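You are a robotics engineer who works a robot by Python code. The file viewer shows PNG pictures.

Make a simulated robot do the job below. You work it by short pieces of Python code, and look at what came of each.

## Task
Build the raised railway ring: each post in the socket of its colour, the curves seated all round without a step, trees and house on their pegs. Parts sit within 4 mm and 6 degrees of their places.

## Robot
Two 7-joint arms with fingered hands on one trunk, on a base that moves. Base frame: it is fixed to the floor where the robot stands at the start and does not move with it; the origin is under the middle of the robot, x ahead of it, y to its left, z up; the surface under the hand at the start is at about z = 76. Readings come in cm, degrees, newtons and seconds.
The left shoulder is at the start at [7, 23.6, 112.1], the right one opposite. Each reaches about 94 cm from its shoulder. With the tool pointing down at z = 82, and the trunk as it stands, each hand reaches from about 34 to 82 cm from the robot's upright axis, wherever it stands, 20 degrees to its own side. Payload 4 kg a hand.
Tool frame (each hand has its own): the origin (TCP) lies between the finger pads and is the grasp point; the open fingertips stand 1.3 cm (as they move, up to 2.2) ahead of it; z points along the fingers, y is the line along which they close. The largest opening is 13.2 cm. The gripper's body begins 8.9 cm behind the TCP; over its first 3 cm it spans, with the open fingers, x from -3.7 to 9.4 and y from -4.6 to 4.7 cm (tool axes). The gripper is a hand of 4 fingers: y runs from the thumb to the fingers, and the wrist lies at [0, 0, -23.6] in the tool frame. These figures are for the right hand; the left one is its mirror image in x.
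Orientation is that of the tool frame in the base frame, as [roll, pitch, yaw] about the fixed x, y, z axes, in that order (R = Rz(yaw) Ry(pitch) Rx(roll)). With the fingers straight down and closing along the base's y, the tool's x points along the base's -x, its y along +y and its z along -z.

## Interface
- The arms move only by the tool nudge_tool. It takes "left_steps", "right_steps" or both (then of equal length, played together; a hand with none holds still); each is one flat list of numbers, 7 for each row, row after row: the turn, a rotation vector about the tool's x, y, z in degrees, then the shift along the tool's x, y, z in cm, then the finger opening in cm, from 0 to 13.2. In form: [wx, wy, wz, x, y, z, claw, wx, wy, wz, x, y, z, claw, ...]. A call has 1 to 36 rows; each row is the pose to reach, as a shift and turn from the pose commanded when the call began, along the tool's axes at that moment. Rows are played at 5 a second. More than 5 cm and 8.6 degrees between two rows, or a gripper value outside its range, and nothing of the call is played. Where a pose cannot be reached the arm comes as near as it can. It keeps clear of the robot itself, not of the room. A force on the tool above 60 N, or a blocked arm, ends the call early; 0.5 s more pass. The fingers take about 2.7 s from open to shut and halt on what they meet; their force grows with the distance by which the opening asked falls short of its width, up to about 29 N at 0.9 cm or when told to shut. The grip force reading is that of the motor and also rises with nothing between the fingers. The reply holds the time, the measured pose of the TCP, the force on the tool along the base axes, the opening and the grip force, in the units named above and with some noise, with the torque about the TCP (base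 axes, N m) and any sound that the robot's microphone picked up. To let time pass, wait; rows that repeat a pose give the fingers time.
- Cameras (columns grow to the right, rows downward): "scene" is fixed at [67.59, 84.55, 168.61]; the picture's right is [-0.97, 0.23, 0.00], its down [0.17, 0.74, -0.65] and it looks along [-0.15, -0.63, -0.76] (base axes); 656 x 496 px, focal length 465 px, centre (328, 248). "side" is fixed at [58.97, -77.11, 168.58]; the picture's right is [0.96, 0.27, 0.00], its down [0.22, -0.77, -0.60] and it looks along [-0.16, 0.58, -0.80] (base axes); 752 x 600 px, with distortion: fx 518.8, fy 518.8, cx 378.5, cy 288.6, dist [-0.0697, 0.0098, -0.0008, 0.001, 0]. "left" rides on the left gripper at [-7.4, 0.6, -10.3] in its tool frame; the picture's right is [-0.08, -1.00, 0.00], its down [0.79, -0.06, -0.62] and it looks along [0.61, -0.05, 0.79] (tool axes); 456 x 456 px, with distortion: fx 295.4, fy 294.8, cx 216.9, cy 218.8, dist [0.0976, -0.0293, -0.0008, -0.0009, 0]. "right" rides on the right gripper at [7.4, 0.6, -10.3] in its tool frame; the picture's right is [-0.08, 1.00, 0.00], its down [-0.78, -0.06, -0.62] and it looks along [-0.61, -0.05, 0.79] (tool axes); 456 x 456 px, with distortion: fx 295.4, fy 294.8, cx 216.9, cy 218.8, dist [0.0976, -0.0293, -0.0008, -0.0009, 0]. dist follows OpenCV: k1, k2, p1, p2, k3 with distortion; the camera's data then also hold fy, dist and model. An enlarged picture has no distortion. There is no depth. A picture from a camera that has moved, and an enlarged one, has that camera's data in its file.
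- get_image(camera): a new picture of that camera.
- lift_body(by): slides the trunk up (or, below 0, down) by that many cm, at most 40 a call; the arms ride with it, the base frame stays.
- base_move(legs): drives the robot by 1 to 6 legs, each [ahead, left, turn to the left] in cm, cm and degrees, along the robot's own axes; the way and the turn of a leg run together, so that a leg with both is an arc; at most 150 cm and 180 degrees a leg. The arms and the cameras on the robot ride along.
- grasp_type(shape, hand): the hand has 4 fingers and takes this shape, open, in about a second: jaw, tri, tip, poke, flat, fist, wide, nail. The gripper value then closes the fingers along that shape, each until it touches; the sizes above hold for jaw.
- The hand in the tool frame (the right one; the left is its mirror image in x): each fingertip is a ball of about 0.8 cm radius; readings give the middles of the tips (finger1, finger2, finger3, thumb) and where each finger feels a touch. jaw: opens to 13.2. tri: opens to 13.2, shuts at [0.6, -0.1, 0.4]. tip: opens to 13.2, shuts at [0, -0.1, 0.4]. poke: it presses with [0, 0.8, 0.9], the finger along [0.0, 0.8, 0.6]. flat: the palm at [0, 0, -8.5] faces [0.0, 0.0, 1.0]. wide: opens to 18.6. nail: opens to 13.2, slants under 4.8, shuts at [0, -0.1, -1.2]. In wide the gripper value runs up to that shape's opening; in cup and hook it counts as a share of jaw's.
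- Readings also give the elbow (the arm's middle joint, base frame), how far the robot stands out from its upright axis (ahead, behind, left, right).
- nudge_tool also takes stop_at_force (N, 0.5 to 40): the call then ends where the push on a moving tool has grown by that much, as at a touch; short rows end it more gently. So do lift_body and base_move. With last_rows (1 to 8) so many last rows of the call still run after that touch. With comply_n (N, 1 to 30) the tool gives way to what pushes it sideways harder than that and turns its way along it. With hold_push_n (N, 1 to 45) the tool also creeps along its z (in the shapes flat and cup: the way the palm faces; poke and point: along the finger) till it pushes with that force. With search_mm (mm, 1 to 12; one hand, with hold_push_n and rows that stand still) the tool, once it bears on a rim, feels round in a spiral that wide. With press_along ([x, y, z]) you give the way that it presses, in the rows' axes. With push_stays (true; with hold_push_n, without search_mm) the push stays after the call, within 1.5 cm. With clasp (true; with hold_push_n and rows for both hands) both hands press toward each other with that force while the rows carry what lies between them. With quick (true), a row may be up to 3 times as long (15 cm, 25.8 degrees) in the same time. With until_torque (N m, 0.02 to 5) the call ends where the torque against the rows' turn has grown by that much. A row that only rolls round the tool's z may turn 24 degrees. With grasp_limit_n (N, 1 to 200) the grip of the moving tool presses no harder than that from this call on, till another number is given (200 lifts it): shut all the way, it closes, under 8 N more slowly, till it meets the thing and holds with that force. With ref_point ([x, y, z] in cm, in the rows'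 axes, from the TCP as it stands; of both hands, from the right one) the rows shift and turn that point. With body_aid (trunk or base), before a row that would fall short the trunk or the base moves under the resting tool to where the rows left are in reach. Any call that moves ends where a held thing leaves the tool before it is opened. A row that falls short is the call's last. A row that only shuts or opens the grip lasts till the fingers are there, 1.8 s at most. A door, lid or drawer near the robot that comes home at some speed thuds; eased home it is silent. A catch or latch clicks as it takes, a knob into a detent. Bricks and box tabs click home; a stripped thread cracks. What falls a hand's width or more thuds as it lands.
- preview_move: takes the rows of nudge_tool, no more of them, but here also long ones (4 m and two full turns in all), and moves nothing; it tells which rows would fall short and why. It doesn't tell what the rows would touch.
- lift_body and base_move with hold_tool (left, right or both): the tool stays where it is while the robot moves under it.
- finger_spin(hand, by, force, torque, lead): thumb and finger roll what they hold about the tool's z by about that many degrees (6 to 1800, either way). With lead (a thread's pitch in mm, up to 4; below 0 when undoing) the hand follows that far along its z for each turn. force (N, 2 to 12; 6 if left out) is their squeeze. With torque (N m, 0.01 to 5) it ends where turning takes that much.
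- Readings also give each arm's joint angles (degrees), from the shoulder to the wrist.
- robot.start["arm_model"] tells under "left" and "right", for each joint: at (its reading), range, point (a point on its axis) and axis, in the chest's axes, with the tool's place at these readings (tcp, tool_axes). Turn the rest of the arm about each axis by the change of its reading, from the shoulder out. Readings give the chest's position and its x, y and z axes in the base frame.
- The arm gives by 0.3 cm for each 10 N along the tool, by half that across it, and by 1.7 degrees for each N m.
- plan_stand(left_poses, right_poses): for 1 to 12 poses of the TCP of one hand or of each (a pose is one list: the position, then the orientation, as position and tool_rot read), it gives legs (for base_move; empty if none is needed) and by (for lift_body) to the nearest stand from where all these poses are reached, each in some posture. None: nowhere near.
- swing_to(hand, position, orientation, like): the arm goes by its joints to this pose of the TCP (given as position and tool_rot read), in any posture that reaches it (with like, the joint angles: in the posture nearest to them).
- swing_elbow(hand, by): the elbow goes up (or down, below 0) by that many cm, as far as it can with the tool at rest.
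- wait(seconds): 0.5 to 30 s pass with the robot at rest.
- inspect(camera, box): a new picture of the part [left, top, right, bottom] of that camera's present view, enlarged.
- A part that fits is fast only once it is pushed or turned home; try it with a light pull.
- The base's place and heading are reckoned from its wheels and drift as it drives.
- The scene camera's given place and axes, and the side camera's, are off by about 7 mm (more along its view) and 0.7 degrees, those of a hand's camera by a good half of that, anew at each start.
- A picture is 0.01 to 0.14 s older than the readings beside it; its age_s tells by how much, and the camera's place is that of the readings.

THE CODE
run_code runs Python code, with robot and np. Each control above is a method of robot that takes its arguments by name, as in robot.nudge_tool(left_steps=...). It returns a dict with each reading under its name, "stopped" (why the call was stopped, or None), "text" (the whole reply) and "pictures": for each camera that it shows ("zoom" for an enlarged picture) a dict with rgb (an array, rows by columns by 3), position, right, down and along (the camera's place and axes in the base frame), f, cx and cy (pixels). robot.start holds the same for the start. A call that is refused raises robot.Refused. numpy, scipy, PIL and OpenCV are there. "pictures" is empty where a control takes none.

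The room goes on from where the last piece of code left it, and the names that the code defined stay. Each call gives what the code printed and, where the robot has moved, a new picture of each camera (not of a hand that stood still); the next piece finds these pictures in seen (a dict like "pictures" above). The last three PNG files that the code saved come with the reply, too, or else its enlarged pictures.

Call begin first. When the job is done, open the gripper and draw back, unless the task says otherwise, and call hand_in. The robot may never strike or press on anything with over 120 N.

Request:
begin()

```text
The code runs in /workdir/runs/start0.
time: 0.0
left_position: [40.27, 8.46, 107.47]
left_tool_rot: [-180.0, -0.2, 179.9]
left_force: [0.0, 0.3, -0.1]
left_moment: [0.02, 0.01, 0.02]
left_width: 13.16
left_grip_force: 0.1
left_shape: jaw
left_fingertips: [[-2.3, 7.49, 0.51], [0.01, 7.41, 0.53], [2.36, 7.47, 0.54], [0.03, -7.57, 0.44]]
left_joint angles: [139.7, 25.9, -99.2, 114.2, -83.6, 45.8, -92.7]
left_elbow: [28.15, 35.72, 136.59]
right_position: [44.84, -30.52, 106.49]
right_tool_rot: [-179.9, 0.0, -180.0]
right_force: [0.4, 0.1, -0.2]
right_moment: [0.02, 0.02, -0.03]
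right_width: 13.21
right_grip_force: 0.0
right_shape: jaw
right_fingertips: [[2.33, 7.31, 0.59], [-0.01, 7.45, 0.58], [-2.31, 7.46, 0.55], [-0.02, -7.55, 0.41]]
right_joint angles: [-14.0, 144.0, 30.1, 112.9, -69.0, 48.7, 54.4]
right_elbow: [16.78, -42.58, 139.68]
trunk travel left (down, up): [-60.0, 34.0]
robot x, y, heading: [-0.14, 0.38, 0.2]
stands out: [50.3, 28.8, 42.4, 51.0]
chest position: [0.33, 0.04, 112.11]
chest axes: [[1.0, 0.0, -0.0028], [0.0, 1.0, 0.0006], [0.0028, -0.0006, 1.0]]
at 0 s; pictures: scene, right, left, side
```

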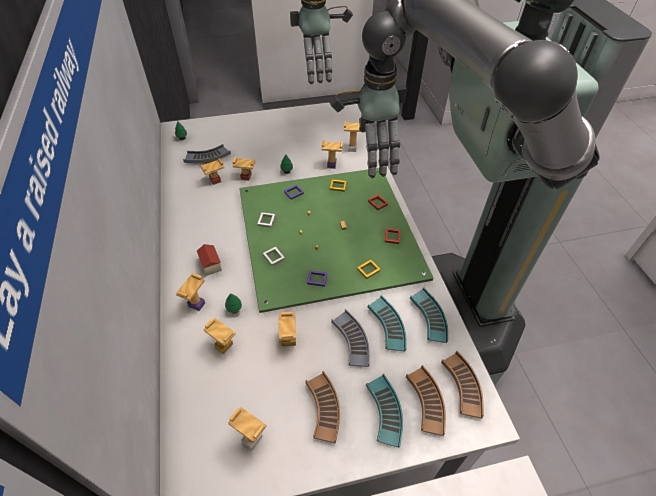

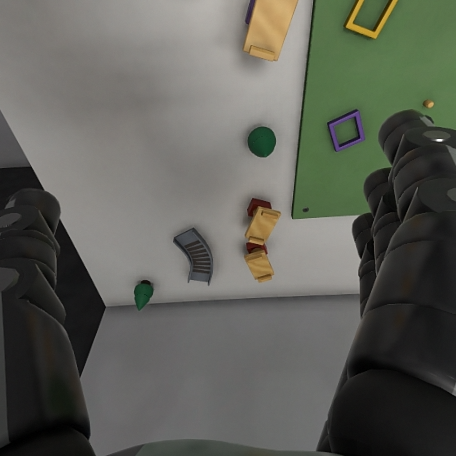

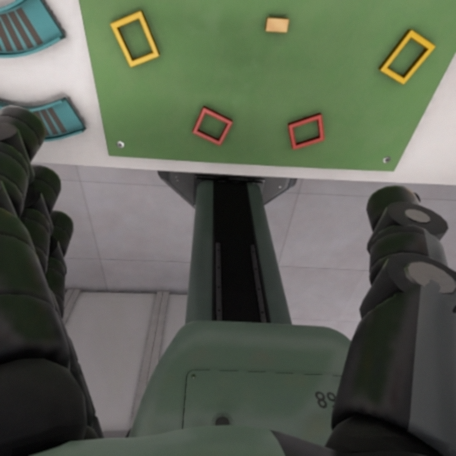

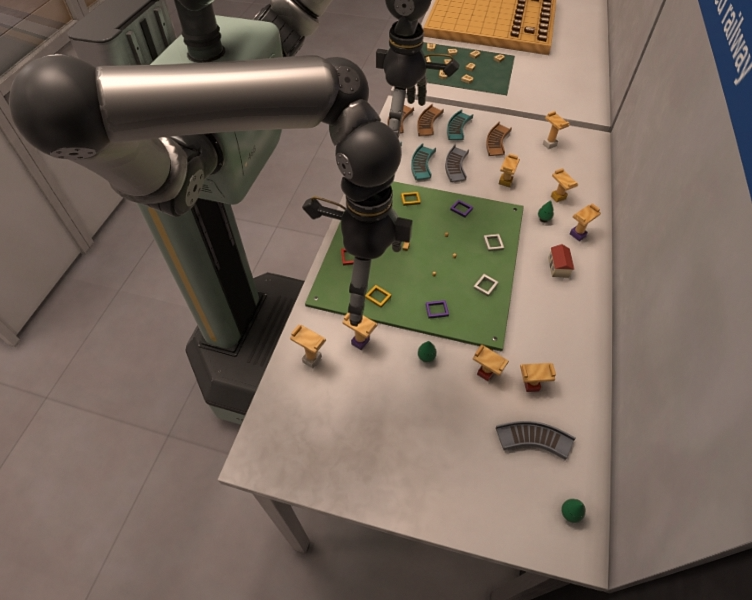

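```python
import time, os
print(robot.start.keys())
print(robot.start['arm_model'])
for k,v in robot.start['pictures'].items():
    print(k,{a:(b if a!='rgb' else b.shape) for a,b in v.items()})
from PIL import Image
def save(p,name):
    Image.fromarray(np.asarray(p['rgb']).astype(np.uint8)).save(name)
z1=robot.inspect(camera='scene',box=[230,160,440,320])
print(z1['text'])
print({a:(b if a!='rgb' else b.shape) for a,b in z1['pictures']['zoom'].items()})
z2=robot.inspect(camera='scene',box=[290,275,500,455])
z3=robot.inspect(camera='scene',box=[165,235,325,455])
```

```text
dict_keys(['stopped', 'text', 'time', 'left_position', 'left_tool_rot', 'left_force', 'left_moment', 'left_width', 'left_grip_force', 'left_shape', 'left_fingertips', 'left_joint angles', 'left_elbow', 'right_position', 'right_tool_rot', 'right_force', 'right_moment', 'right_width', 'right_grip_force', 'right_shape', 'right_fingertips', 'right_joint angles', 'right_elbow', 'trunk travel left (down, up)', 'robot x, y, heading', 'stands out', 'chest position', 'chest axes', 'pictures', 'arm_model'])
{'left': {'at': [139.68, 25.88, -99.23, 114.24, -83.65, 45.78, -92.7], 'range': [[-66.0, 170.0], [-23.0, 147.0], [-147.0, 147.0], [2.0, 144.0], [-84.0, 84.0], [-115.0, 115.0], [-172.0, 172.0]], 'point': [[6.69, 16.29, 0.04], [6.69, 23.62, 0.03], [12.74, 28.17, 7.19], [28.1, 36.01, 24.62], [33.83, 8.41, 24.75], [39.48, 8.67, 19.3], [39.5, 8.66, 13.8]], 'axis': [[0.0, -1.0, 0.0006], [-0.7642, 0.0004, 0.645], [-0.5803, -0.437, -0.6873], [0.7092, 0.1438, -0.6902], [-0.6935, -0.0338, -0.7196], [-0.0476, 0.9989, -0.0011], [-0.0043, 0.0009, 1.0]], 'slides': [False, False, False, False, False, False, False], 'tcp': [39.58, 8.65, -4.33], 'tool_axes': [[-1.0, -0.0006, -0.0043], [-0.0005, 1.0, -0.0009], [0.0043, -0.0009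, -1.0]]}, 'right': {'at': [-14.01, 143.98, 30.14, 112.86, -69.04, 48.74, 54.43], 'range': [[-66.0, 170.0], [-23.0, 147.0], [-147.0, 147.0], [2.0, 144.0], [-84.0, 84.0], [-115.0, 115.0], [-172.0, 172.0]], 'point': [[6.69, -16.16, 0.06], [6.69, -23.48, 0.06], [8.71, -29.61, 8.25], [16.27, -42.62, 27.6], [39.34, -26.94, 23.47], [44.16, -30.38, 18.32], [44.19, -30.38, 12.82]], 'axis': [[0.0, -1.0, 0.0006], [-0.9709, 0.0001, 0.2394], [0.1936, -0.5876, 0.7856], [-0.3658, 0.6998, 0.6136], [0.532, -0.3837, 0.7548], [0.5823, 0.813, 0.0029], [0.0055, -0.0003, -1.0]], 'slides': [False, False, False, False, False, False, False], 'tcp': [44.29, -30.39, -5.31], 'tool_axes': [[-1.0, 0.0007, -0.0055], [0.0007, 1.0, -0.0003], [0.0055, -0.0003, -1.0]]}}
scene {'position': array([ 67.59,  84.55, 168.61]), 'right': array([-0.9734,  0.229 ,  0.    ]), 'down': array([ 0.1741,  0.7402, -0.6494]), 'along': array([-0.1487, -0.6322, -0.7604]), 'f': 464.8, 'cx': 328.0, 'cy': 248.0, 'age_s': 0.089, 'rgb': (496, 656, 3)}
right {'position': array([ 37.53, -29.94, 116.73]), 'right': array([0.0785, 0.9969, 0.0011]), 'down': array([ 0.7847, -0.0625,  0.6168]), 'along': array([ 0.6149, -0.0475, -0.7872]), 'f': 295.4, 'cx': 216.9, 'cy': 218.8, 'fy': 294.8, 'dist': array([ 0.0976, -0.0293, -0.0008, -0.0009,  0.    ]), 'model': 'radial', 'age_s': 0.077, 'rgb': (456, 456, 3)}
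left {'position': array([ 47.61,   9.08, 117.77]), 'right': array([ 7.74e-02, -9.97e-01, -5.00e-04]), 'down': array([-0.7845, -0.0612,  0.6171]), 'along': array([-0.6154, -0.0474, -0.7869]), 'f': 295.4, 'cx': 216.9, 'cy': 218.8, 'fy': 294.8, 'dist': array([ 0.0976, -0.0293, -0.0008, -0.0009,  0.    ]), 'model': 'radial', 'age_s': 0.075, 'rgb': (456, 456, 3)}
side {'position': array([ 58.97, -77.11, 168.58]), 'right': array([0.9633, 0.2684, 0.    ]), 'down': array([ 0.2152, -0.7724, -0.5975]), 'along': array([-0.1604,  0.5756, -0.8019]), 'f': 518.8, 'cx': 378.5, 'cy': 288.6, 'fy': 518.8, 'dist': array([-0.0697,  0.0098, -0.0008,  0.001 ,  0.    ]), 'model': 'radial', 'age_s': 0.085, 'rgb': (600, 752, 3)}
3.10 times; it has an f, cx and cy of its own
{'position': array([ 67.59,  84.55, 168.61]), 'right': array([-0.9734,  0.229 ,  0.    ]), 'down': array([ 0.1741,  0.7402, -0.6494]), 'along': array([-0.1487, -0.6322, -0.7604]), 'f': 1441.0, 'cx': 306.3, 'cy': 272.8, 'age_s': 0.089, 'rgb': (496, 656, 3)}
at 0 s; pictures: 002_zoom.png, 003_zoom.png, 004_zoom.png
```

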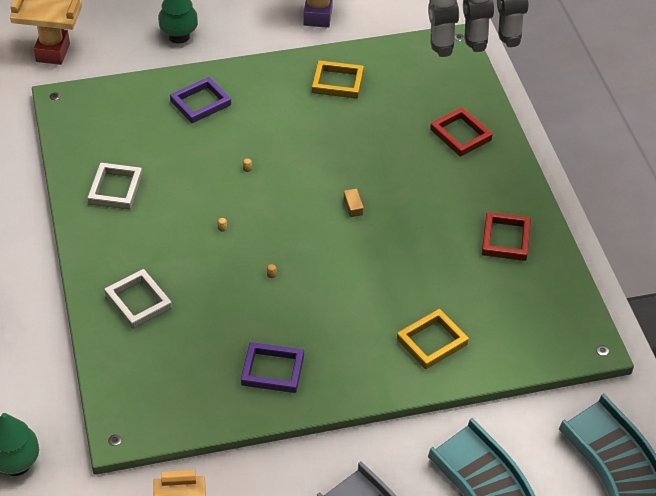

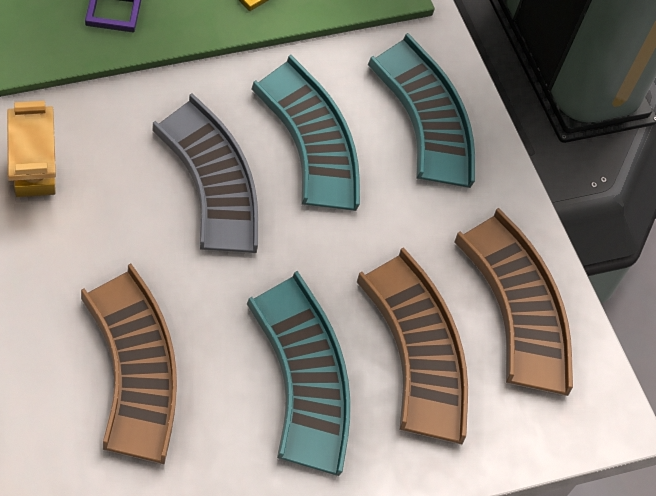

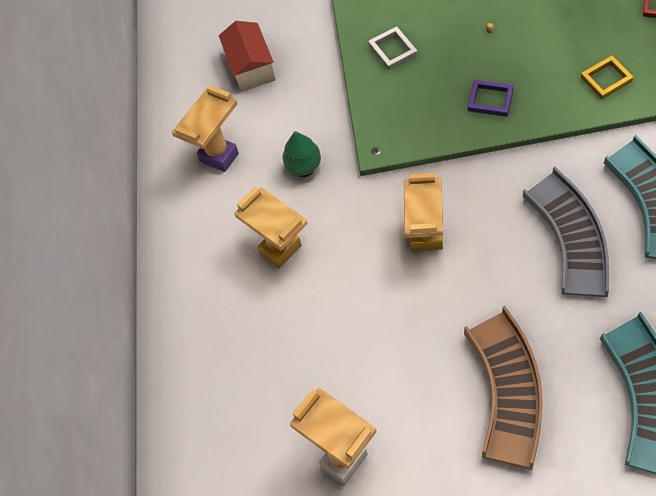

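```python
z=robot.inspect(camera='scene',box=[165,110,265,190])
z=robot.inspect(camera='scene',box=[270,110,370,185])
z=robot.inspect(camera='side',box=[280,295,450,395])
```

```text
at 0 s; pictures: 005_zoom.png, 006_zoom.png, 007_zoom.png
```

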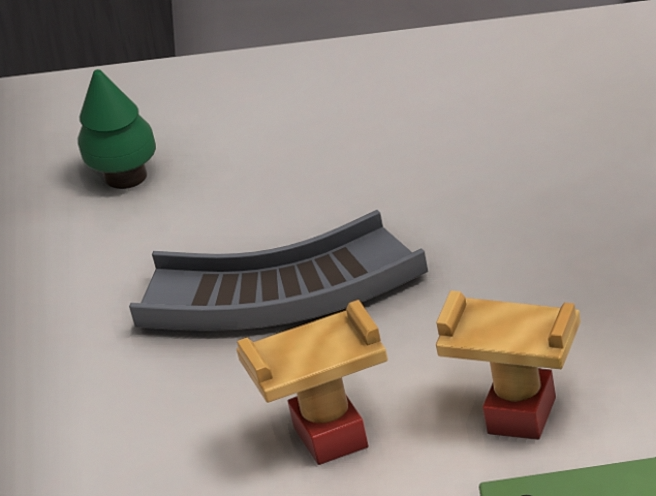

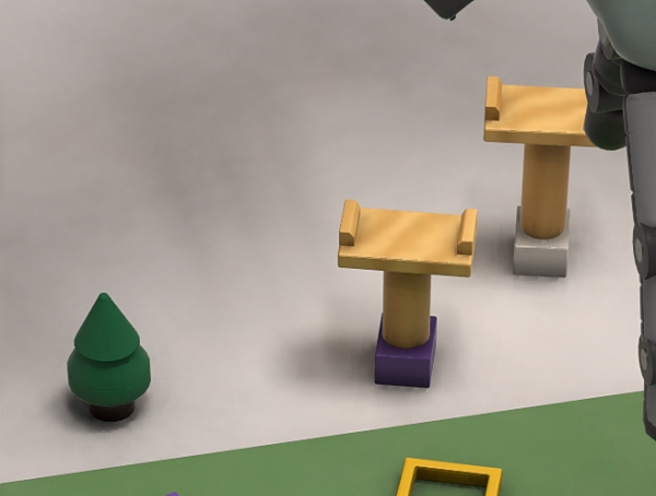

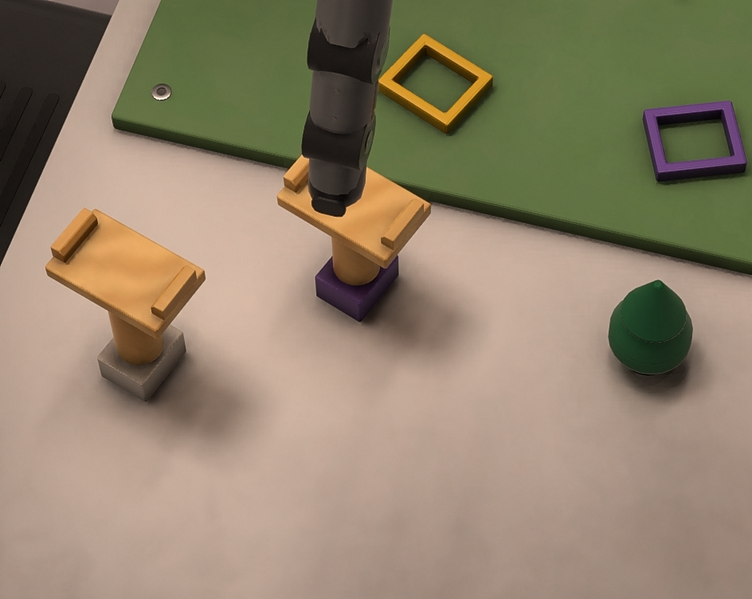

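```python
z=robot.inspect(camera='side',box=[460,330,600,470])
z=robot.inspect(camera='side',box=[480,100,620,290])
z=robot.inspect(camera='side',box=[390,90,530,200])
```

```text
at 0 s; pictures: 008_zoom.png, 009_zoom.png, 010_zoom.png
```

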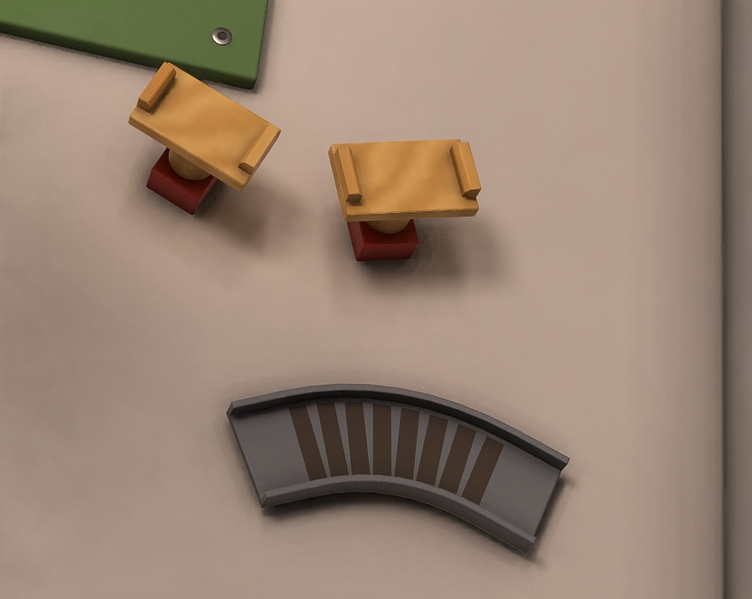

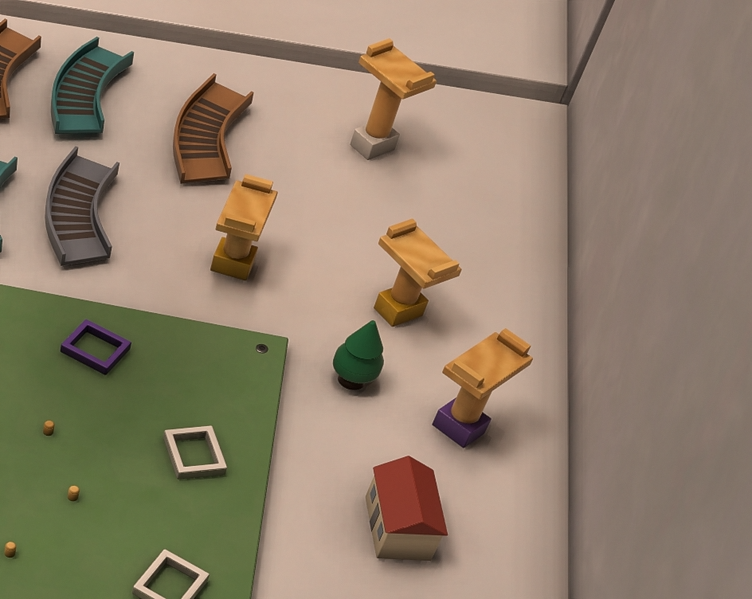

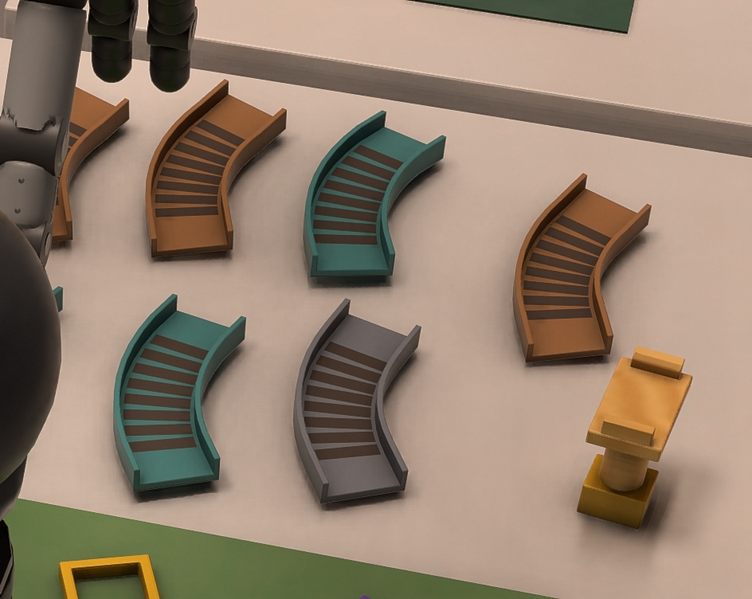

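```python
lib = r'''
import numpy as np, cv2, time, pickle
from PIL import Image, ImageDraw
from scipy.spatial.transform import Rotation as Rot
from scipy.optimize import least_squares
np.set_printoptions(precision=2, suppress=True, linewidth=160)
def Rm(rpy): return Rot.from_euler('xyz', rpy, degrees=True).as_matrix()
def rpy(R): return Rot.from_matrix(R).as_euler('xyz', degrees=True)
def Rz(a): return Rot.from_euler('z', a, degrees=True).as_matrix()
def Rx(a): return Rot.from_euler('x', a, degrees=True).as_matrix()
def Ry(a): return Rot.from_euler('y', a, degrees=True).as_matrix()
RD = np.array([[-1.,0,0],[0,1,0],[0,0,-1]])
def down(yaw): return Rz(yaw)@RD
def camR(c):
    R=np.array([c['right'],c['down'],c['along']],float)
    U,S,Vt=np.linalg.svd(R); return U@Vt
def Kof(c): return np.array([[c['f'],0,c['cx']],[0,c.get('fy',c['f']),c['cy']],[0,0,1.]])
def proj(c,P):
    P=np.atleast_2d(np.asarray(P,float)); q=(P-np.asarray(c['position']))@camR(c).T
    x=q[:,0]/q[:,2]; y=q[:,1]/q[:,2]
    d=c.get('dist')
    if d is not None:
        r2=x*x+y*y; k=1+d[0]*r2+d[1]*r2*r2+d[4]*r2**3
        x,y=x*k+2*d[2]*x*y+d[3]*(r2+2*x*x), y*k+d[2]*(r2+2*y*y)+2*d[3]*x*y
    return np.c_[c['f']*x+c['cx'], c.get('fy',c['f'])*y+c['cy']]
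def rays(c,uv):
    uv=np.atleast_2d(np.asarray(uv,float))
    d=c.get('dist')
    if d is not None:
        n=cv2.undistortPointsIter(uv.reshape(-1,1,2),Kof(c),np.asarray(d,float),None,None,(3,50,1e-9)).reshape(-1,2)
    else:
        n=np.c_[(uv[:,0]-c['cx'])/c['f'],(uv[:,1]-c['cy'])/c.get('fy',c['f'])]
    r=np.c_[n,np.ones(len(n))]@camR(c)
    return r/np.linalg.norm(r,axis=1,keepdims=True)
def onz(c,uv,z):
    r=rays(c,uv); p=np.asarray(c['position'],float)
    return p+r*((z-p[2])/r[:,2])[:,None]
def tri(obs):
    A=np.zeros((3,3)); b=np.zeros(3)
    for c,uv in obs:
        r=rays(c,uv)[0]; M=np.eye(3)-np.outer(r,r); A+=M; b+=M@np.asarray(c['position'],float)
    P=np.linalg.solve(A,b)
    return P,[float(np.linalg.norm(proj(c,P)[0]-uv)) for c,uv in obs]
def save(p,name):
    a=p['rgb'] if isinstance(p,dict) else p
    Image.fromarray(np.asarray(a).astype(np.uint8)).save(name)
def ortho(c,x0,x1,y0,y1,z,s=10):
    # top view: up = +x, left = +y
    H=int(round((x1-x0)*s)); W=int(round((y1-y0)*s))
    X=x1-(np.arange(H)+.5)/s; Y=y1-(np.arange(W)+.5)/s
    XX,YY=np.meshgrid(X,Y,indexing='ij')
    uv=proj(c,np.c_[XX.ravel(),YY.ravel(),np.full(XX.size,z)]).reshape(H,W,2).astype(np.float32)
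    return cv2.remap(np.asarray(c['rgb']).astype(np.uint8),uv[...,0]-PO,uv[...,1]-PO,cv2.INTER_CUBIC)
PO=0.0
def grid(img,x0,x1,y0,y1,s,step=10):
    im=img.copy()
    for x in np.arange(np.ceil(x0/step)*step,x1,step):
        r=int((x1-x)*s); cv2.line(im,(0,r),(im.shape[1],r),(0,0,255),1); cv2.putText(im,'%g'%x,(2,r-2),0,.45,(255,0,0),1)
    for y in np.arange(np.ceil(y0/step)*step,y1,step):
        q=int((y1-y)*s); cv2.line(im,(q,0),(q,im.shape[0]),(0,0,255),1); cv2.putText(im,'%g'%y,(q+2,12),0,.45,(255,0,0),1)
    return im
'''
open('lib.py','w').write(lib)
exec(lib)
S0=robot.start['pictures']
a=grid(ortho(S0['scene'],25,100,-70,70,76,8),25,100,-70,70,8)
b=grid(ortho(S0['side'],25,100,-70,70,76,8),25,100,-70,70,8)
save(a,'oa.png'); save(b,'ob.png')
```

```text
at 0 s; pictures: oa.png, ob.png
```

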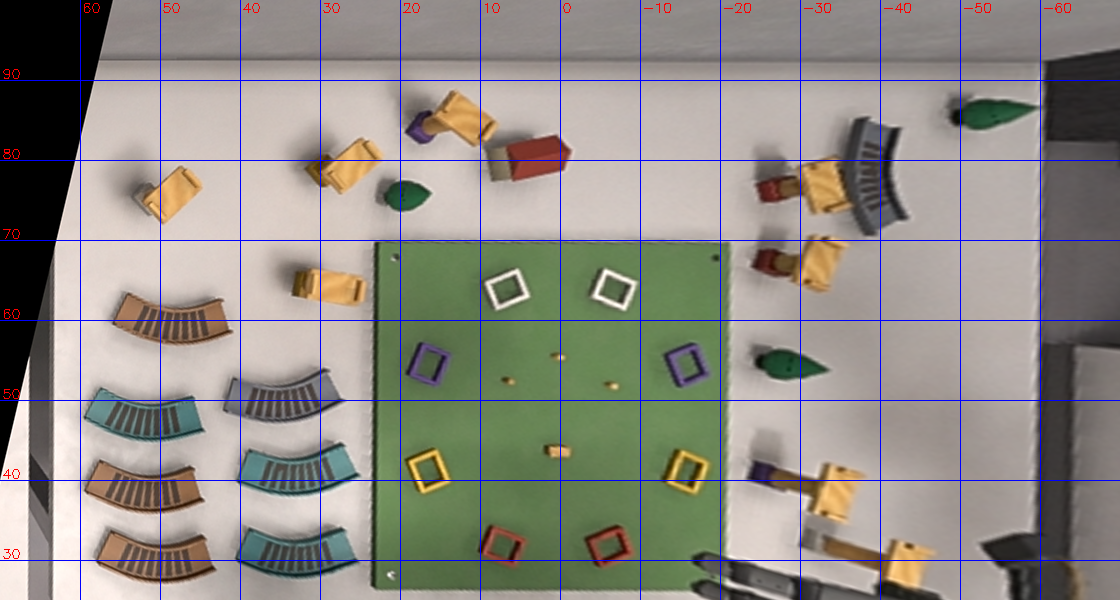

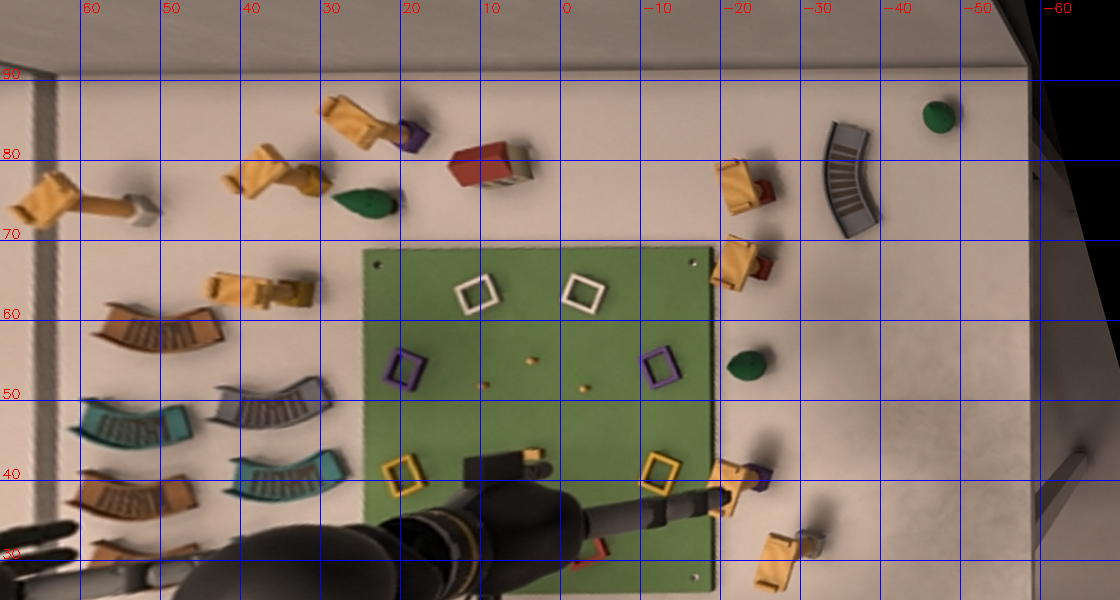

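```python
lib2 = r'''
ST={}
LOG=[]
def upd(r):
    for k,v in r.items():
        if k not in('pictures',): ST[k]=v
    return r
def pose(h):
    return np.array(ST[h+'_position'],float), Rm(ST[h+'_tool_rot'])
GW={'left':13.2,'right':13.2}
def mkrows(p0,R0,way,w0,vs=3.0,va=7.0):
    # way: list of (p,R,w)
    rows=[]; pa,Ra,wa=p0,R0,w0
    for (p,R,w) in way:
        p=pa if p is None else np.asarray(p,float); R=Ra if R is None else R; w=wa if w is None else w
        rv=Rot.from_matrix(Ra.T@R).as_rotvec()
        n=int(max(1,np.ceil(np.linalg.norm(p-pa)/vs-1e-6),np.ceil(np.degrees(np.linalg.norm(rv))/va-1e-6)))
        for i in range(1,n+1):
            t=i/n; pi=pa+(p-pa)*t; Ri=Ra@Rot.from_rotvec(rv*t).as_matrix()
            rows.append((pi,Ri,w))
        pa,Ra,wa=p,R,w
    return rows
def rel(p0,R0,rows):
    out=[]
    for pi,Ri,w in rows:
        out+=list(np.degrees(Rot.from_matrix(R0.T@Ri).as_rotvec()))+list(R0.T@(pi-p0))+[w]
    return [float(round(x,4)) for x in out]
def brief(h):
    return '%s p=%s rot=%s F=%s M=%s w=%.2f g=%.1f q=%s'%(h,np.array(ST[h+'_position']),np.array(ST[h+'_tool_rot']),np.array(ST[h+'_force']),np.array(ST[h+'_moment']),ST[h+'_width'],ST[h+'_grip_force'],np.round(ST[h+'_joint angles']).astype(int))
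def extra(r):
    keys=('time','left_','right_','trunk travel','robot x','stands out','chest ')
    return [l for l in r['text'].split('\n') if not l.startswith(keys)]
def path(h,way,vs=3.0,va=7.0,quiet=False,**kw):
    p0,R0=pose(h)
    rows=mkrows(p0,R0,way,GW[h],vs,va)
    while rows:
        ch=rows[:20] if len(rows)>20 and np.degrees(np.linalg.norm(Rot.from_matrix(R0.T@rows[min(len(rows),36)-1][1]).as_rotvec()))>140 else rows[:36]
        rows=rows[len(ch):]
        r=upd(robot.nudge_tool(**{h+'_steps':rel(p0,R0,ch)},**kw))
        GW[h]=ch[-1][2]
        ex=extra(r)
        if r['stopped'] or ex: print('  !',r['stopped'],ex)
        if r['stopped']: break
        p0,R0=ch[-1][0],ch[-1][1]
        if np.linalg.norm(pose(h)[0]-p0)>1.0 and 'hold_push_n' not in kw:
            print('  ! short by',pose(h)[0]-p0); break
    if not quiet: print(brief(h))
    return r
def go(h,p=None,R=None,w=None,**kw): return path(h,[(p,R,w)],**kw)
def prev(h,way):
    p0,R0=pose(h)
    rows=mkrows(p0,R0,way,GW[h],15,45)
    r=robot.preview_move(**{h+'_steps':rel(p0,R0,rows)})
    return r['text']
'''
open('lib2.py','w').write(lib2); exec(lib2)
upd(robot.start)
L=[]
for i in range(5):
    r=upd(robot.wait(seconds=0.5)); L.append(r['left_position']+r['left_tool_rot']+r['right_position']+r['right_tool_rot'])
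print(np.array(L)); print(r['text'])
print(prev('left',[([50,38,107],down(0),None)]))
print(prev('right',[([48,0,100],down(0),None)]))
```

```text
[[  40.26    8.45  107.47  179.9    -0.2   179.9    44.87  -30.57  106.5   180.     -0.1  -180.  ]
 [  40.24    8.48  107.46  179.9    -0.2   179.9    44.86  -30.56  106.49  180.     -0.1  -180.  ]
 [  40.24    8.48  107.46  179.9    -0.2   179.9    44.86  -30.56  106.49  180.     -0.1  -180.  ]
 [  40.24    8.48  107.46  179.9    -0.2   179.9    44.86  -30.56  106.5   180.     -0.1  -180.  ]
 [  40.24    8.48  107.46  179.9    -0.2   179.9    44.86  -30.56  106.5   180.     -0.1  -180.  ]]
time: 2.5
left_position: [40.24, 8.48, 107.46]
left_tool_rot: [179.9, -0.2, 179.9]
left_force: [0.8, -0.6, 0.7]
left_mean force: [0.19, -0.14, 0.16]
left_moment: [-0.01, 0.0, 0.0]
left_width: 13.16
left_grip_force: 0.0
left_shape: jaw
left_fingertips: [[-2.3, 7.49, 0.51], [0.01, 7.41, 0.53], [2.36, 7.47, 0.54], [0.03, -7.57, 0.44]]
left_joint angles: [139.7, 25.9, -99.2, 114.3, -83.7, 45.8, -92.7]
left_elbow: [28.15, 35.72, 136.59]
right_position: [44.86, -30.56, 106.5]
right_tool_rot: [180.0, -0.1, -180.0]
right_force: [-0.6, 0.1, -0.6]
right_mean force: [-0.01, 0.14, 0.48]
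right_moment: [-0.01, 0.01, 0.0]
right_width: 13.21
right_grip_force: 0.0
right_shape: jaw
right_fingertips: [[2.33, 7.31, 0.59], [-0.01, 7.45, 0.58], [-2.31, 7.46, 0.55], [-0.02, -7.55, 0.41]]
right_joint angles: [-14.0, 144.0, 30.1, 112.7, -69.1, 48.8, 54.3]
right_elbow: [16.78, -42.58, 139.68]
trunk travel left (down, up): [-60.0, 34.0]
robot x, y, heading: [-0.14, 0.38, 0.2]
stands out: [50.4, 28.8, 42.4, 51.0]
chest position: [0.33, 0.04, 112.11]
chest axes: [[1.0, 0.0, -0.0028], [0.0, 1.0, 0.0006], [0.0028, -0.0006, 1.0]]
every row is in reach
left fingertips at the last pose, as now bent (base frame): [[52.0, 45.5, 106.5], [49.7, 45.5, 106.5], [47.4, 45.5, 106.5], [49.8, 30.5, 106.7]]
right hand would fall short: row 2, 3 (row 2: joint 2, 5 at its end (1 is at the shoulder); short by 6.4 cm and 0.0 degrees; another posture of the arm reaches the last pose; with body_aid the robot looks for a place from which the rows are in reach)
right fingertips at the last pose, as now bent (base frame): [[45.7, 7.5, 99.5], [48.0, 7.5, 99.5], [50.3, 7.5, 99.5], [47.9, -7.4, 99.6]]
at 3 s; pictures: scene, side
```

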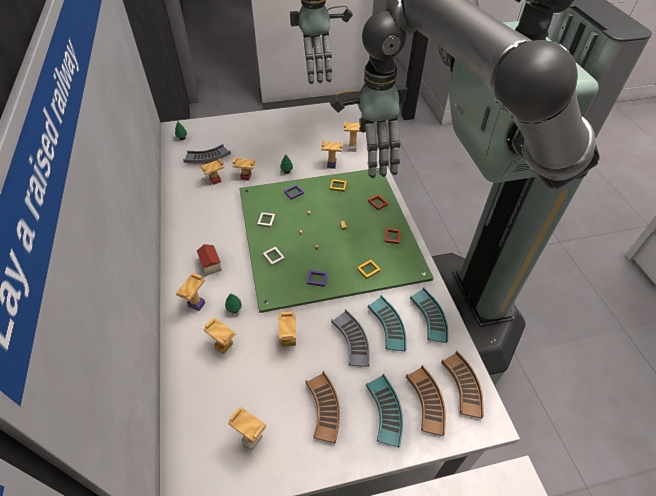

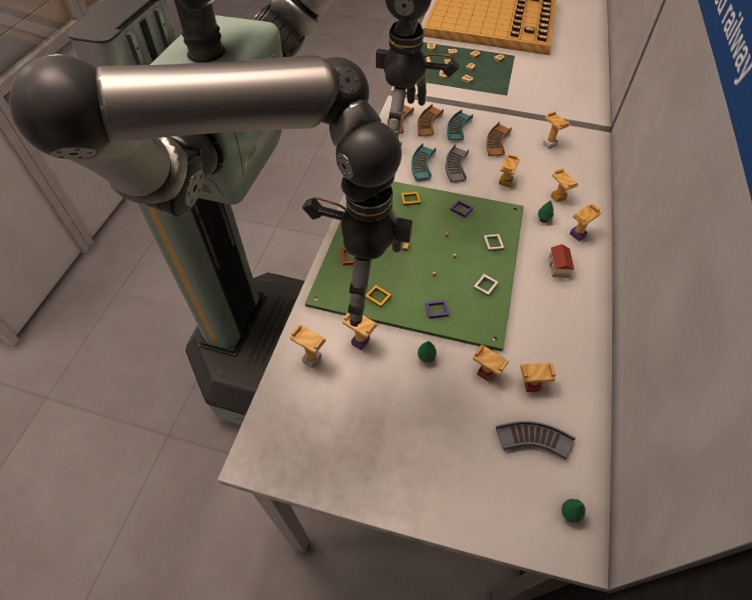

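```python
lib3 = r'''
AM=robot.start['arm_model']
def _rot(ax,a):
    x,y,z=ax; c,s=np.cos(a),np.sin(a); C=1-c
    return np.array([[c+x*x*C,x*y*C-z*s,x*z*C+y*s],[y*x*C+z*s,c+y*y*C,y*z*C-x*s],[z*x*C-y*s,z*y*C+x*s,c+z*z*C]])
_AM={h:dict(at=np.array(AM[h]['at']),ax=np.array(AM[h]['axis'])/np.linalg.norm(AM[h]['axis'],axis=1,keepdims=True),pt=np.array(AM[h]['point']),rg=np.array(AM[h]['range']),tcp=np.array(AM[h]['tcp']),ta=np.array(AM[h]['tool_axes'])) for h in AM}
def fk(h,q,full=False):
    m=_AM[h]; R=np.eye(3); t=np.zeros(3); P=[];A=[]
    for i in range(7):
        P.append(R@m['pt'][i]+t); A.append(R@m['ax'][i])
        Ri=_rot(m['ax'][i],np.radians(q[i]-m['at'][i])); ti=m['pt'][i]-Ri@m['pt'][i]
        t=R@ti+t; R=R@Ri
    p=R@m['tcp']+t; Rt=R@m['ta'].T
    return (p,Rt,np.array(P),np.array(A)) if full else (p,Rt)
def ik(h,p,R,q0,iters=60,center=0.0):
    m=_AM[h]; q=np.array(q0,float); lo,hi=m['rg'][:,0],m['rg'][:,1]
    for it in range(iters):
        pp,RR,P,A=fk(h,q,True)
        e=np.r_[p-pp,20*Rot.from_matrix(R@RR.T).as_rotvec()]
        J=np.r_[np.cross(A,pp-P).T,20*A.T]
        Jp=J.T@np.linalg.inv(J@J.T+1.0*np.eye(6))
        dq=np.degrees(Jp@e)
        if center and it<iters-10:
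            u=(q-(lo+hi)/2)/((hi-lo)/2); dq+=(np.eye(7)-Jp@J)@(-center*u**5*10)
        dq*=min(1,15/max(1e-9,np.abs(dq).max()))
        q=np.clip(q+dq,lo,hi)
        if not center and np.linalg.norm(e)<0.02: break
    pp,RR=fk(h,q)
    return q,np.linalg.norm(np.r_[p-pp,20*Rot.from_matrix(R@RR.T).as_rotvec()]),float(np.minimum(q-lo,hi-q).min())
def tochest(p,R,c=None,A=None):
    c=np.array(ST['chest position']) if c is None else np.asarray(c,float); A=np.array(ST['chest axes']) if A is None else A
    return A@(np.asarray(p,float)-c),A@R
'''
open('lib3.py','w').write(lib3); exec(lib3)
for h in('left','right'):
    p,R=fk(h,ST[h+'_joint angles']); print(h,np.array(ST['chest axes']).T@p+ST['chest position'],pose(h)[0])
rng=np.random.default_rng(0)
def best(h,p,R,cz,n=6):
    pc,Rc=tochest(p,R,[0.3,0,cz],np.eye(3)); out=[]
    rg=_AM[h]['rg']
    for i in range(n):
        q0=rg[:,0]+(rg[:,1]-rg[:,0])*rng.uniform(.15,.85,7)
        q,e,m=ik(h,pc,Rc,q0,iters=60,center=1.0)
        if e<0.2: out.append((m,q))
    out.sort(key=lambda x:-x[0]); return out
t=time.time()
for cz in(112,125,135,146):
    print(cz)
    for p in([32,-5,82],[32,8,90],[48,0,100],[64,8,90],[42,18,85],[77,-26,84],[32,-31,90],[78,-37,78]):
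        o=best('right',p,down(0),cz)
        print('  ',p,[(round(m),np.round(q).astype(int).tolist()) for m,q in o[:1]])
print(time.time()-t)
```

```text
left [ 39.87   8.72 107.68] [ 40.24   8.48 107.46]
right [ 44.65 -30.39 106.72] [ 44.86 -30.56 106.5 ]
112
   [32, -5, 82] [(8, [114, 16, -110, 136, -64, 7, 117])]
   [32, 8, 90] [(21, [124, -2, -101, 118, -63, 25, 123])]
   [48, 0, 100] []
   [64, 8, 90] [(0, [114, -23, -143, 42, -57, 60, 73])]
   [42, 18, 85] [(4, [114, -19, -108, 82, -67, 26, 102])]
   [77, -26, 84] []
   [32, -31, 90] []
   [78, -37, 78] []
125
   [32, -5, 82] [(17, [91, 14, -116, 125, -67, -14, 108])]
   [32, 8, 90] []
   [48, 0, 100] []
   [64, 8, 90] []
   [42, 18, 85] [(3, [92, -20, -110, 73, -71, 7, 94])]
   [77, -26, 84] []
   [32, -31, 90] [(2, [98, 73, -109, 142, -81, -7, 67])]
   [78, -37, 78] []
135
   [32, -5, 82] [(14, [71, 17, -113, 111, -70, -27, 93])]
   [32, 8, 90] [(15, [87, -7, -113, 105, -69, -9, 111])]
   [48, 0, 100] [(17, [103, 8, -114, 98, -67, 10, 89])]
   [64, 8, 90] [(2, [52, -21, -16, 34, -28, -89, -36])]
   [42, 18, 85] [(3, [19, -20, -51, 73, 15, -100, -52])]
   [77, -26, 84] []
   [32, -31, 90] [(11, [69, 71, -97, 131, -73, -23, 57])]
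   [78, -37, 78] []
146
   [32, -5, 82] [(31, [-5, 8, -30, 95, -47, -84, -12])]
   [32, 8, 90] [(16, [-1, -4, -45, 96, -22, -99, -23])]
   [48, 0, 100] [(16, [85, 8, -111, 88, -68, -4, 80])]
   [64, 8, 90] []
   [42, 18, 85] [(3, [25, -20, -47, 49, -32, -78, -9])]
   [77, -26, 84] []
   [32, -31, 90] [(24, [44, 65, -86, 115, -60, -32, 41])]
   [78, -37, 78] []
8.101755142211914
at 3 s; pictures: none, as the robot has not moved
```

```python
lib4 = r'''
def _rotb(ax,a):
    K=np.array([[0,-ax[2],ax[1]],[ax[2],0,-ax[0]],[-ax[1],ax[0],0]])
    return np.eye(3)+np.sin(a)[:,None,None]*K+(1-np.cos(a))[:,None,None]*(K@K)
def fkb(h,Q):
    m=_AM[h]; n=len(Q); R=np.tile(np.eye(3),(n,1,1)); t=np.zeros((n,3)); P=np.zeros((n,7,3));A=np.zeros((n,7,3))
    for i in range(7):
        P[:,i]=R@m['pt'][i]+t; A[:,i]=R@m['ax'][i]
        Ri=_rotb(m['ax'][i],np.radians(Q[:,i]-m['at'][i])); ti=m['pt'][i]-Ri@m['pt'][i]
        t=np.einsum('nij,nj->ni',R,ti)+t; R=R@Ri
    return R@m['tcp']+t,R@m['ta'].T,P,A
def ikb(h,p,R,n=150,iters=60,Q0=None,seed=0):
    m=_AM[h]; lo,hi=m['rg'][:,0],m['rg'][:,1]
    Q=lo+(hi-lo)*np.random.default_rng(seed).uniform(.05,.95,(n,7)) if Q0 is None else np.array(Q0,float)
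    for it in range(iters):
        pp,RR,P,A=fkb(h,Q)
        e=np.c_[p-pp,20*Rot.from_matrix(R@RR.transpose(0,2,1)).as_rotvec()]
        J=np.concatenate([np.cross(A,pp[:,None]-P),20*A],2).transpose(0,2,1)
        lam=4.0 if it<iters//2 else 0.2
        dq=np.degrees((J.transpose(0,2,1)@np.linalg.solve(J@J.transpose(0,2,1)+lam*np.eye(6),e[...,None]))[...,0])
        dq*=np.minimum(1,20/np.maximum(1e-9,np.abs(dq).max(1)))[:,None]
        Q=np.clip(Q+dq,lo,hi)
    ok=np.linalg.norm(e,axis=1)<0.1
    Q=Q[ok]; M=np.minimum(Q-lo,hi-Q).min(1) if len(Q) else np.zeros(0)
    o=np.argsort(-M); return Q[o],M[o]
def sols(h,p,R,c=None,n=150):
    if c is None: pc,Rc=tochest(p,R)
    else: pc,Rc=tochest(p,R,c,np.eye(3))
    return ikb(h,pc,Rc,n)
'''
open('lib4.py','w').write(lib4); exec(lib4)
t=time.time()
for cz in(112,125,135,146):
    print(cz)
    for p in([32,-5,82],[32,8,90],[48,0,100],[64,8,90],[42,18,85],[77,-26,84],[32,-31,90],[78,-37,78],[50,-25,80],[50,-25,100],[60,-25,100]):
        Q,M=sols('right',p,down(0),[0.3,0,cz],n=100)
        print('  ',p,len(Q),[(round(m),np.round(q).astype(int).tolist()) for m,q in zip(M[:1],Q[:1])])
print(time.time()-t)
```

```text
112
   [32, -5, 82] 15 [(9, [109, 17, -105, 135, -71, 6, 117])]
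   [32, 8, 90] 20 [(21, [124, -2, -100, 118, -63, 25, 123])]
   [48, 0, 100] 20 [(20, [144, 4, -127, 101, -47, 48, 97])]
   [64, 8, 90] 1 [(0, [118, -22, -147, 49, -44, 61, 84])]
   [42, 18, 85] 18 [(5, [110, -18, -104, 80, -73, 22, 99])]
   [77, -26, 84] 16 [(17, [74, 3, 3, 23, -15, -98, -79])]
   [32, -31, 90] 0 []
   [78, -37, 78] 0 []
   [50, -25, 80] 36 [(7, [104, 46, -112, 108, -77, 6, 61])]
   [50, -25, 100] 33 [(4, [-37, 143, 49, 107, -74, 37, 60])]
   [60, -25, 100] 24 [(1, [132, -22, 131, 80, 76, 41, 131])]
125
   [32, -5, 82] 19 [(13, [88, 15, -113, 125, -71, -15, 107])]
   [32, 8, 90] 16 [(16, [105, -7, -109, 114, -65, 5, 120])]
   [48, 0, 100] 18 [(17, [130, 2, -130, 104, -44, 31, 101])]
   [64, 8, 90] 4 [(2, [73, -21, -13, 13, -70, -83, 4])]
   [42, 18, 85] 13 [(4, [87, -19, -104, 71, -77, 1, 91])]
   [77, -26, 84] 0 []
   [32, -31, 90] 49 [(2, [102, 73, -113, 142, -80, -7, 67])]
   [78, -37, 78] 0 []
   [50, -25, 80] 21 [(23, [93, 42, -121, 100, -61, -3, 57])]
   [50, -25, 100] 35 [(7, [-51, 140, 47, 112, -64, 21, 66])]
   [60, -25, 100] 22 [(8, [113, 33, -119, 83, -76, 21, 48])]
135
   [32, -5, 82] 35 [(23, [79, 12, -124, 113, -60, -23, 97])]
   [32, 8, 90] 13 [(14, [92, -9, -118, 106, -62, -5, 114])]
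   [48, 0, 100] 18 [(13, [118, -1, -134, 101, -42, 20, 100])]
   [64, 8, 90] 13 [(3, [60, -20, -19, 21, -45, -80, -20])]
   [42, 18, 85] 17 [(3, [66, -20, -95, 55, -80, -21, 74])]
   [77, -26, 84] 0 []
   [32, -31, 90] 51 [(13, [75, 70, -105, 131, -71, -22, 57])]
   [78, -37, 78] 0 []
   [50, -25, 80] 49 [(27, [76, 39, -113, 87, -57, -9, 48])]
   [50, -25, 100] 35 [(13, [104, 45, -116, 107, -71, 5, 61])]
   [60, -25, 100] 27 [(19, [105, 31, -125, 83, -65, 16, 51])]
146
   [32, -5, 82] 38 [(31, [-4, 8, -30, 94, -52, -84, -7])]
   [32, 8, 90] 32 [(16, [0, -3, -48, 96, -11, -99, -31])]
   [48, 0, 100] 23 [(22, [90, 6, -117, 89, -62, 0, 83])]
   [64, 8, 90] 0 []
   [42, 18, 85] 17 [(3, [26, -20, -47, 48, -34, -78, -7])]
   [77, -26, 84] 0 []
   [32, -31, 90] 59 [(28, [59, 64, -105, 116, -54, -30, 44])]
   [78, -37, 78] 0 []
   [50, -25, 80] 54 [(35, [61, 31, -110, 67, -49, -10, 37])]
   [50, -25, 100] 23 [(24, [92, 41, -122, 99, -60, -3, 57])]
   [60, -25, 100] 35 [(16, [84, 32, -108, 71, -68, 2, 41])]
5.696249485015869
at 3 s; pictures: none, as the robot has not moved
```

```python
r=upd(robot.lift_body(by=25)); print(extra(r)); print(brief('left')); print(brief('right')); print(ST['chest position'],ST['chest axes'])
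for h,p in(('left',[50,30,112]),('right',[50,-30,112])):
    Q,M=sols(h,p,down(0)); print(h); print(np.c_[M,Q][:6].round())
```

```text
[]
left p=[ 40.26   8.57 132.33] rot=[-180.    -0.3 -180. ] F=[ 0.2 -0.2  0.3] M=[-0.01  0.01 -0.01] w=13.16 g=0.1 q=[140  26 -99 114 -84  46 -93]
right p=[ 44.99 -30.58 131.34] rot=[ 180.    -0.1 -180. ] F=[-0.2 -0.8 -0.1] M=[ 0.02 -0.01 -0.01] w=13.21 g=0.1 q=[-14 144  30 113 -69  49  54]
[0.42, -0.1, 136.84] [[1.0, 0.0, -0.003], [0.0, 1.0, 0.0006], [0.003, -0.0006, 1.0]]
left
[[  13.  -52.  133.   49.  110.  -71.   19. -123.]
 [   9.  124.   49. -125.  109.  -75.   17. -124.]
 [   8.  123.   50. -124.  109.  -76.   17. -124.]
 [   5.  -41.  142.   30.  112.  -54.   25. -118.]
 [   3.  -63.  129.   64.  109.  -81.   15. -126.]
 [   3.  136.   42. -144.  111.  -60.   23. -120.]]
right
[[  14.  -51.  133.   47.  110.  -69.   20.   57.]
 [  12.  127.   48. -130.  110.  -72.   19.   57.]
 [  11.  -47.  136.   40.  111.  -64.   22.   59.]
 [  11.  -47.  136.   40.  111.  -63.   22.   59.]
 [  10.  -46.  137.   39.  111.  -63.   22.   59.]
 [   9.  -45.  138.   36.  111.  -60.   23.   60.]]
at 6 s; pictures: scene, right, left, side
```

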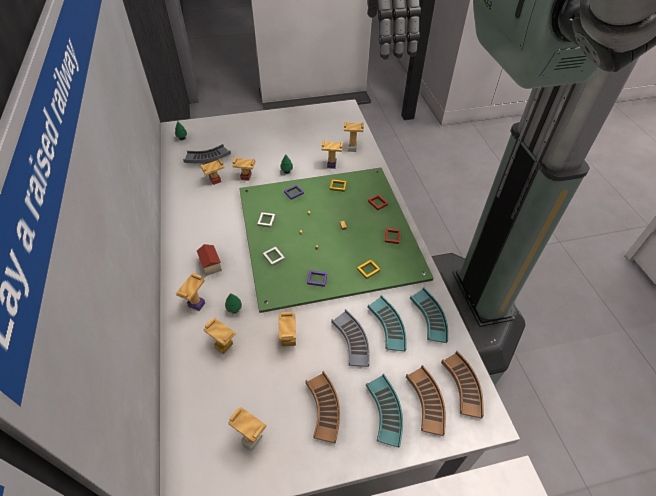

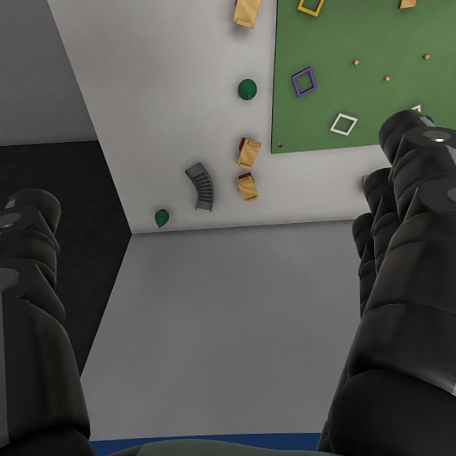

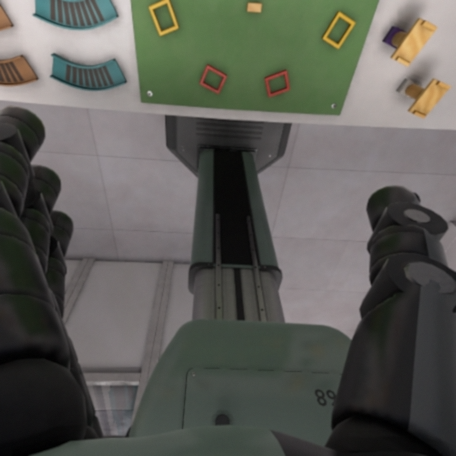

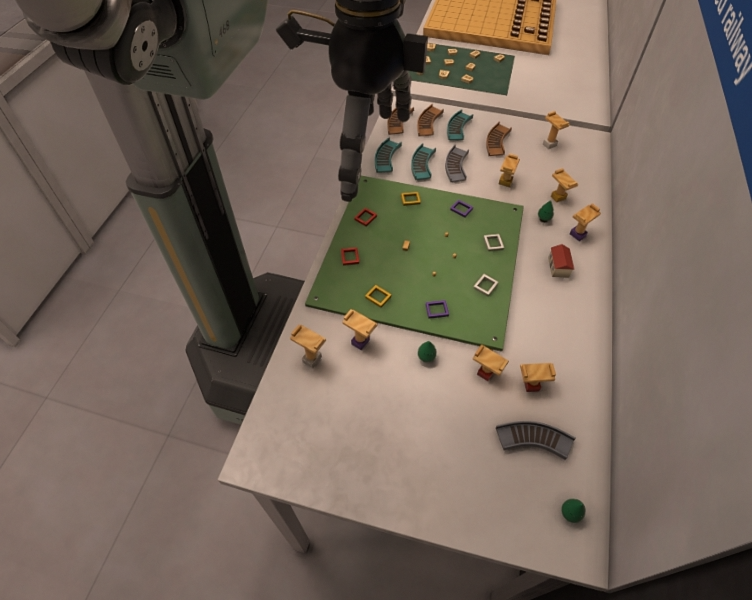

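```python
lib5 = r'''
SZ={'scene':(656,496),'side':(752,600),'left':(456,456),'right':(456,456)}
def zoom(cam,box):
    W,H=SZ[cam]; b=[int(round(max(0,box[0]))),int(round(max(0,box[1]))),int(round(min(W,box[2]))),int(round(min(H,box[3])))]
    p=robot.inspect(camera=cam,box=b)['pictures']['zoom']; p['cam']=cam; return p
def mosaic(cam,box,Z=5):
    W,H=SZ[cam]; tw,th=W/Z,H/Z
    nx=int(np.ceil((box[2]-box[0])/(tw*.85))); ny=int(np.ceil((box[3]-box[1])/(th*.85)))
    T=[]
    for j in range(ny):
        for i in range(nx):
            cx=box[0]+(i+.5)*(box[2]-box[0])/nx; cy=box[1]+(j+.5)*(box[3]-box[1])/ny
            cx=np.clip(cx,tw/2,W-tw/2); cy=np.clip(cy,th/2,H-th/2)
            T.append(zoom(cam,[cx-tw/2,cy-th/2,cx+tw/2,cy+th/2]))
    return stitch(T)
def stitch(T):
    f=float(np.median([t['f'] for t in T]))
    ex=np.array([[(-.5-t['cx'])/t['f'],(-.5-t['cy'])/t.get('fy',t['f']),(t['rgb'].shape[1]-.5-t['cx'])/t['f'],(t['rgb'].shape[0]-.5-t['cy'])/t.get('fy',t['f'])] for t in T])*f
    x0,y0=np.floor(ex[:,:2].min(0)); x1,y1=np.ceil(ex[:,2:].max(0))
    Wd,Hd=int(x1-x0),int(y1-y0); acc=np.zeros((Hd,Wd,3),np.float32); ws=np.zeros((Hd,Wd),np.float32)
    for t in T:
        sx=f/t['f']; sy=f/t.get('fy',t['f'])
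        M=np.array([[sx,0,-sx*t['cx']-x0+(sx-1)*PO],[0,sy,-sy*t['cy']-y0+(sy-1)*PO]])
        h_,w_=t['rgb'].shape[:2]
        wt=np.minimum.outer(np.minimum(np.arange(h_),np.arange(h_)[::-1]),np.minimum(np.arange(w_),np.arange(w_)[::-1])).astype(np.float32)
        w=cv2.warpAffine(wt,M,(Wd,Hd)); a=cv2.warpAffine(np.asarray(t['rgb'],np.float32),M,(Wd,Hd),flags=cv2.INTER_CUBIC,borderMode=cv2.BORDER_REPLICATE)
        acc+=a*w[...,None]; ws+=w
    out={k:T[0][k] for k in('position','right','down','along','cam')}
    out.update(f=f,cx=-x0,cy=-y0,rgb=np.clip(acc/np.maximum(ws,1e-6)[...,None],0,255).astype(np.uint8))
    return out
'''
open('lib5.py','w').write(lib5); exec(lib5)
t=time.time()
MS=mosaic('scene',[160,105,500,460],5); print(time.time()-t)
MD=mosaic('side',[280,95,615,535],5); print(time.time()-t)
print(MS['rgb'].shape,MD['rgb'].shape,MS['f'],MD['f'])
pickle.dump((MS,MD),open('mos0.pkl','wb'))
save(MS,'ms.png'); save(MD,'md.png')
```

```text
18.7260639667511
38.107990980148315
(1919, 1933, 3) (2374, 1894, 3) 2327.7 2527.9
at 6 s; pictures: ms.png
```

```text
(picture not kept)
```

```python
print(os.listdir('.')[-5:], MS['cx'],MS['cy'],MD['cx'],MD['cy'])
save(MD['rgb'][:1900,:],'md2.png')
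```

```text
['lib2.py', 'printed.txt', 'lib5.py', 'pics', 'mos0.pkl'] 957.0 787.0 598.0 1049.0
at 6 s; pictures: md2.png
```

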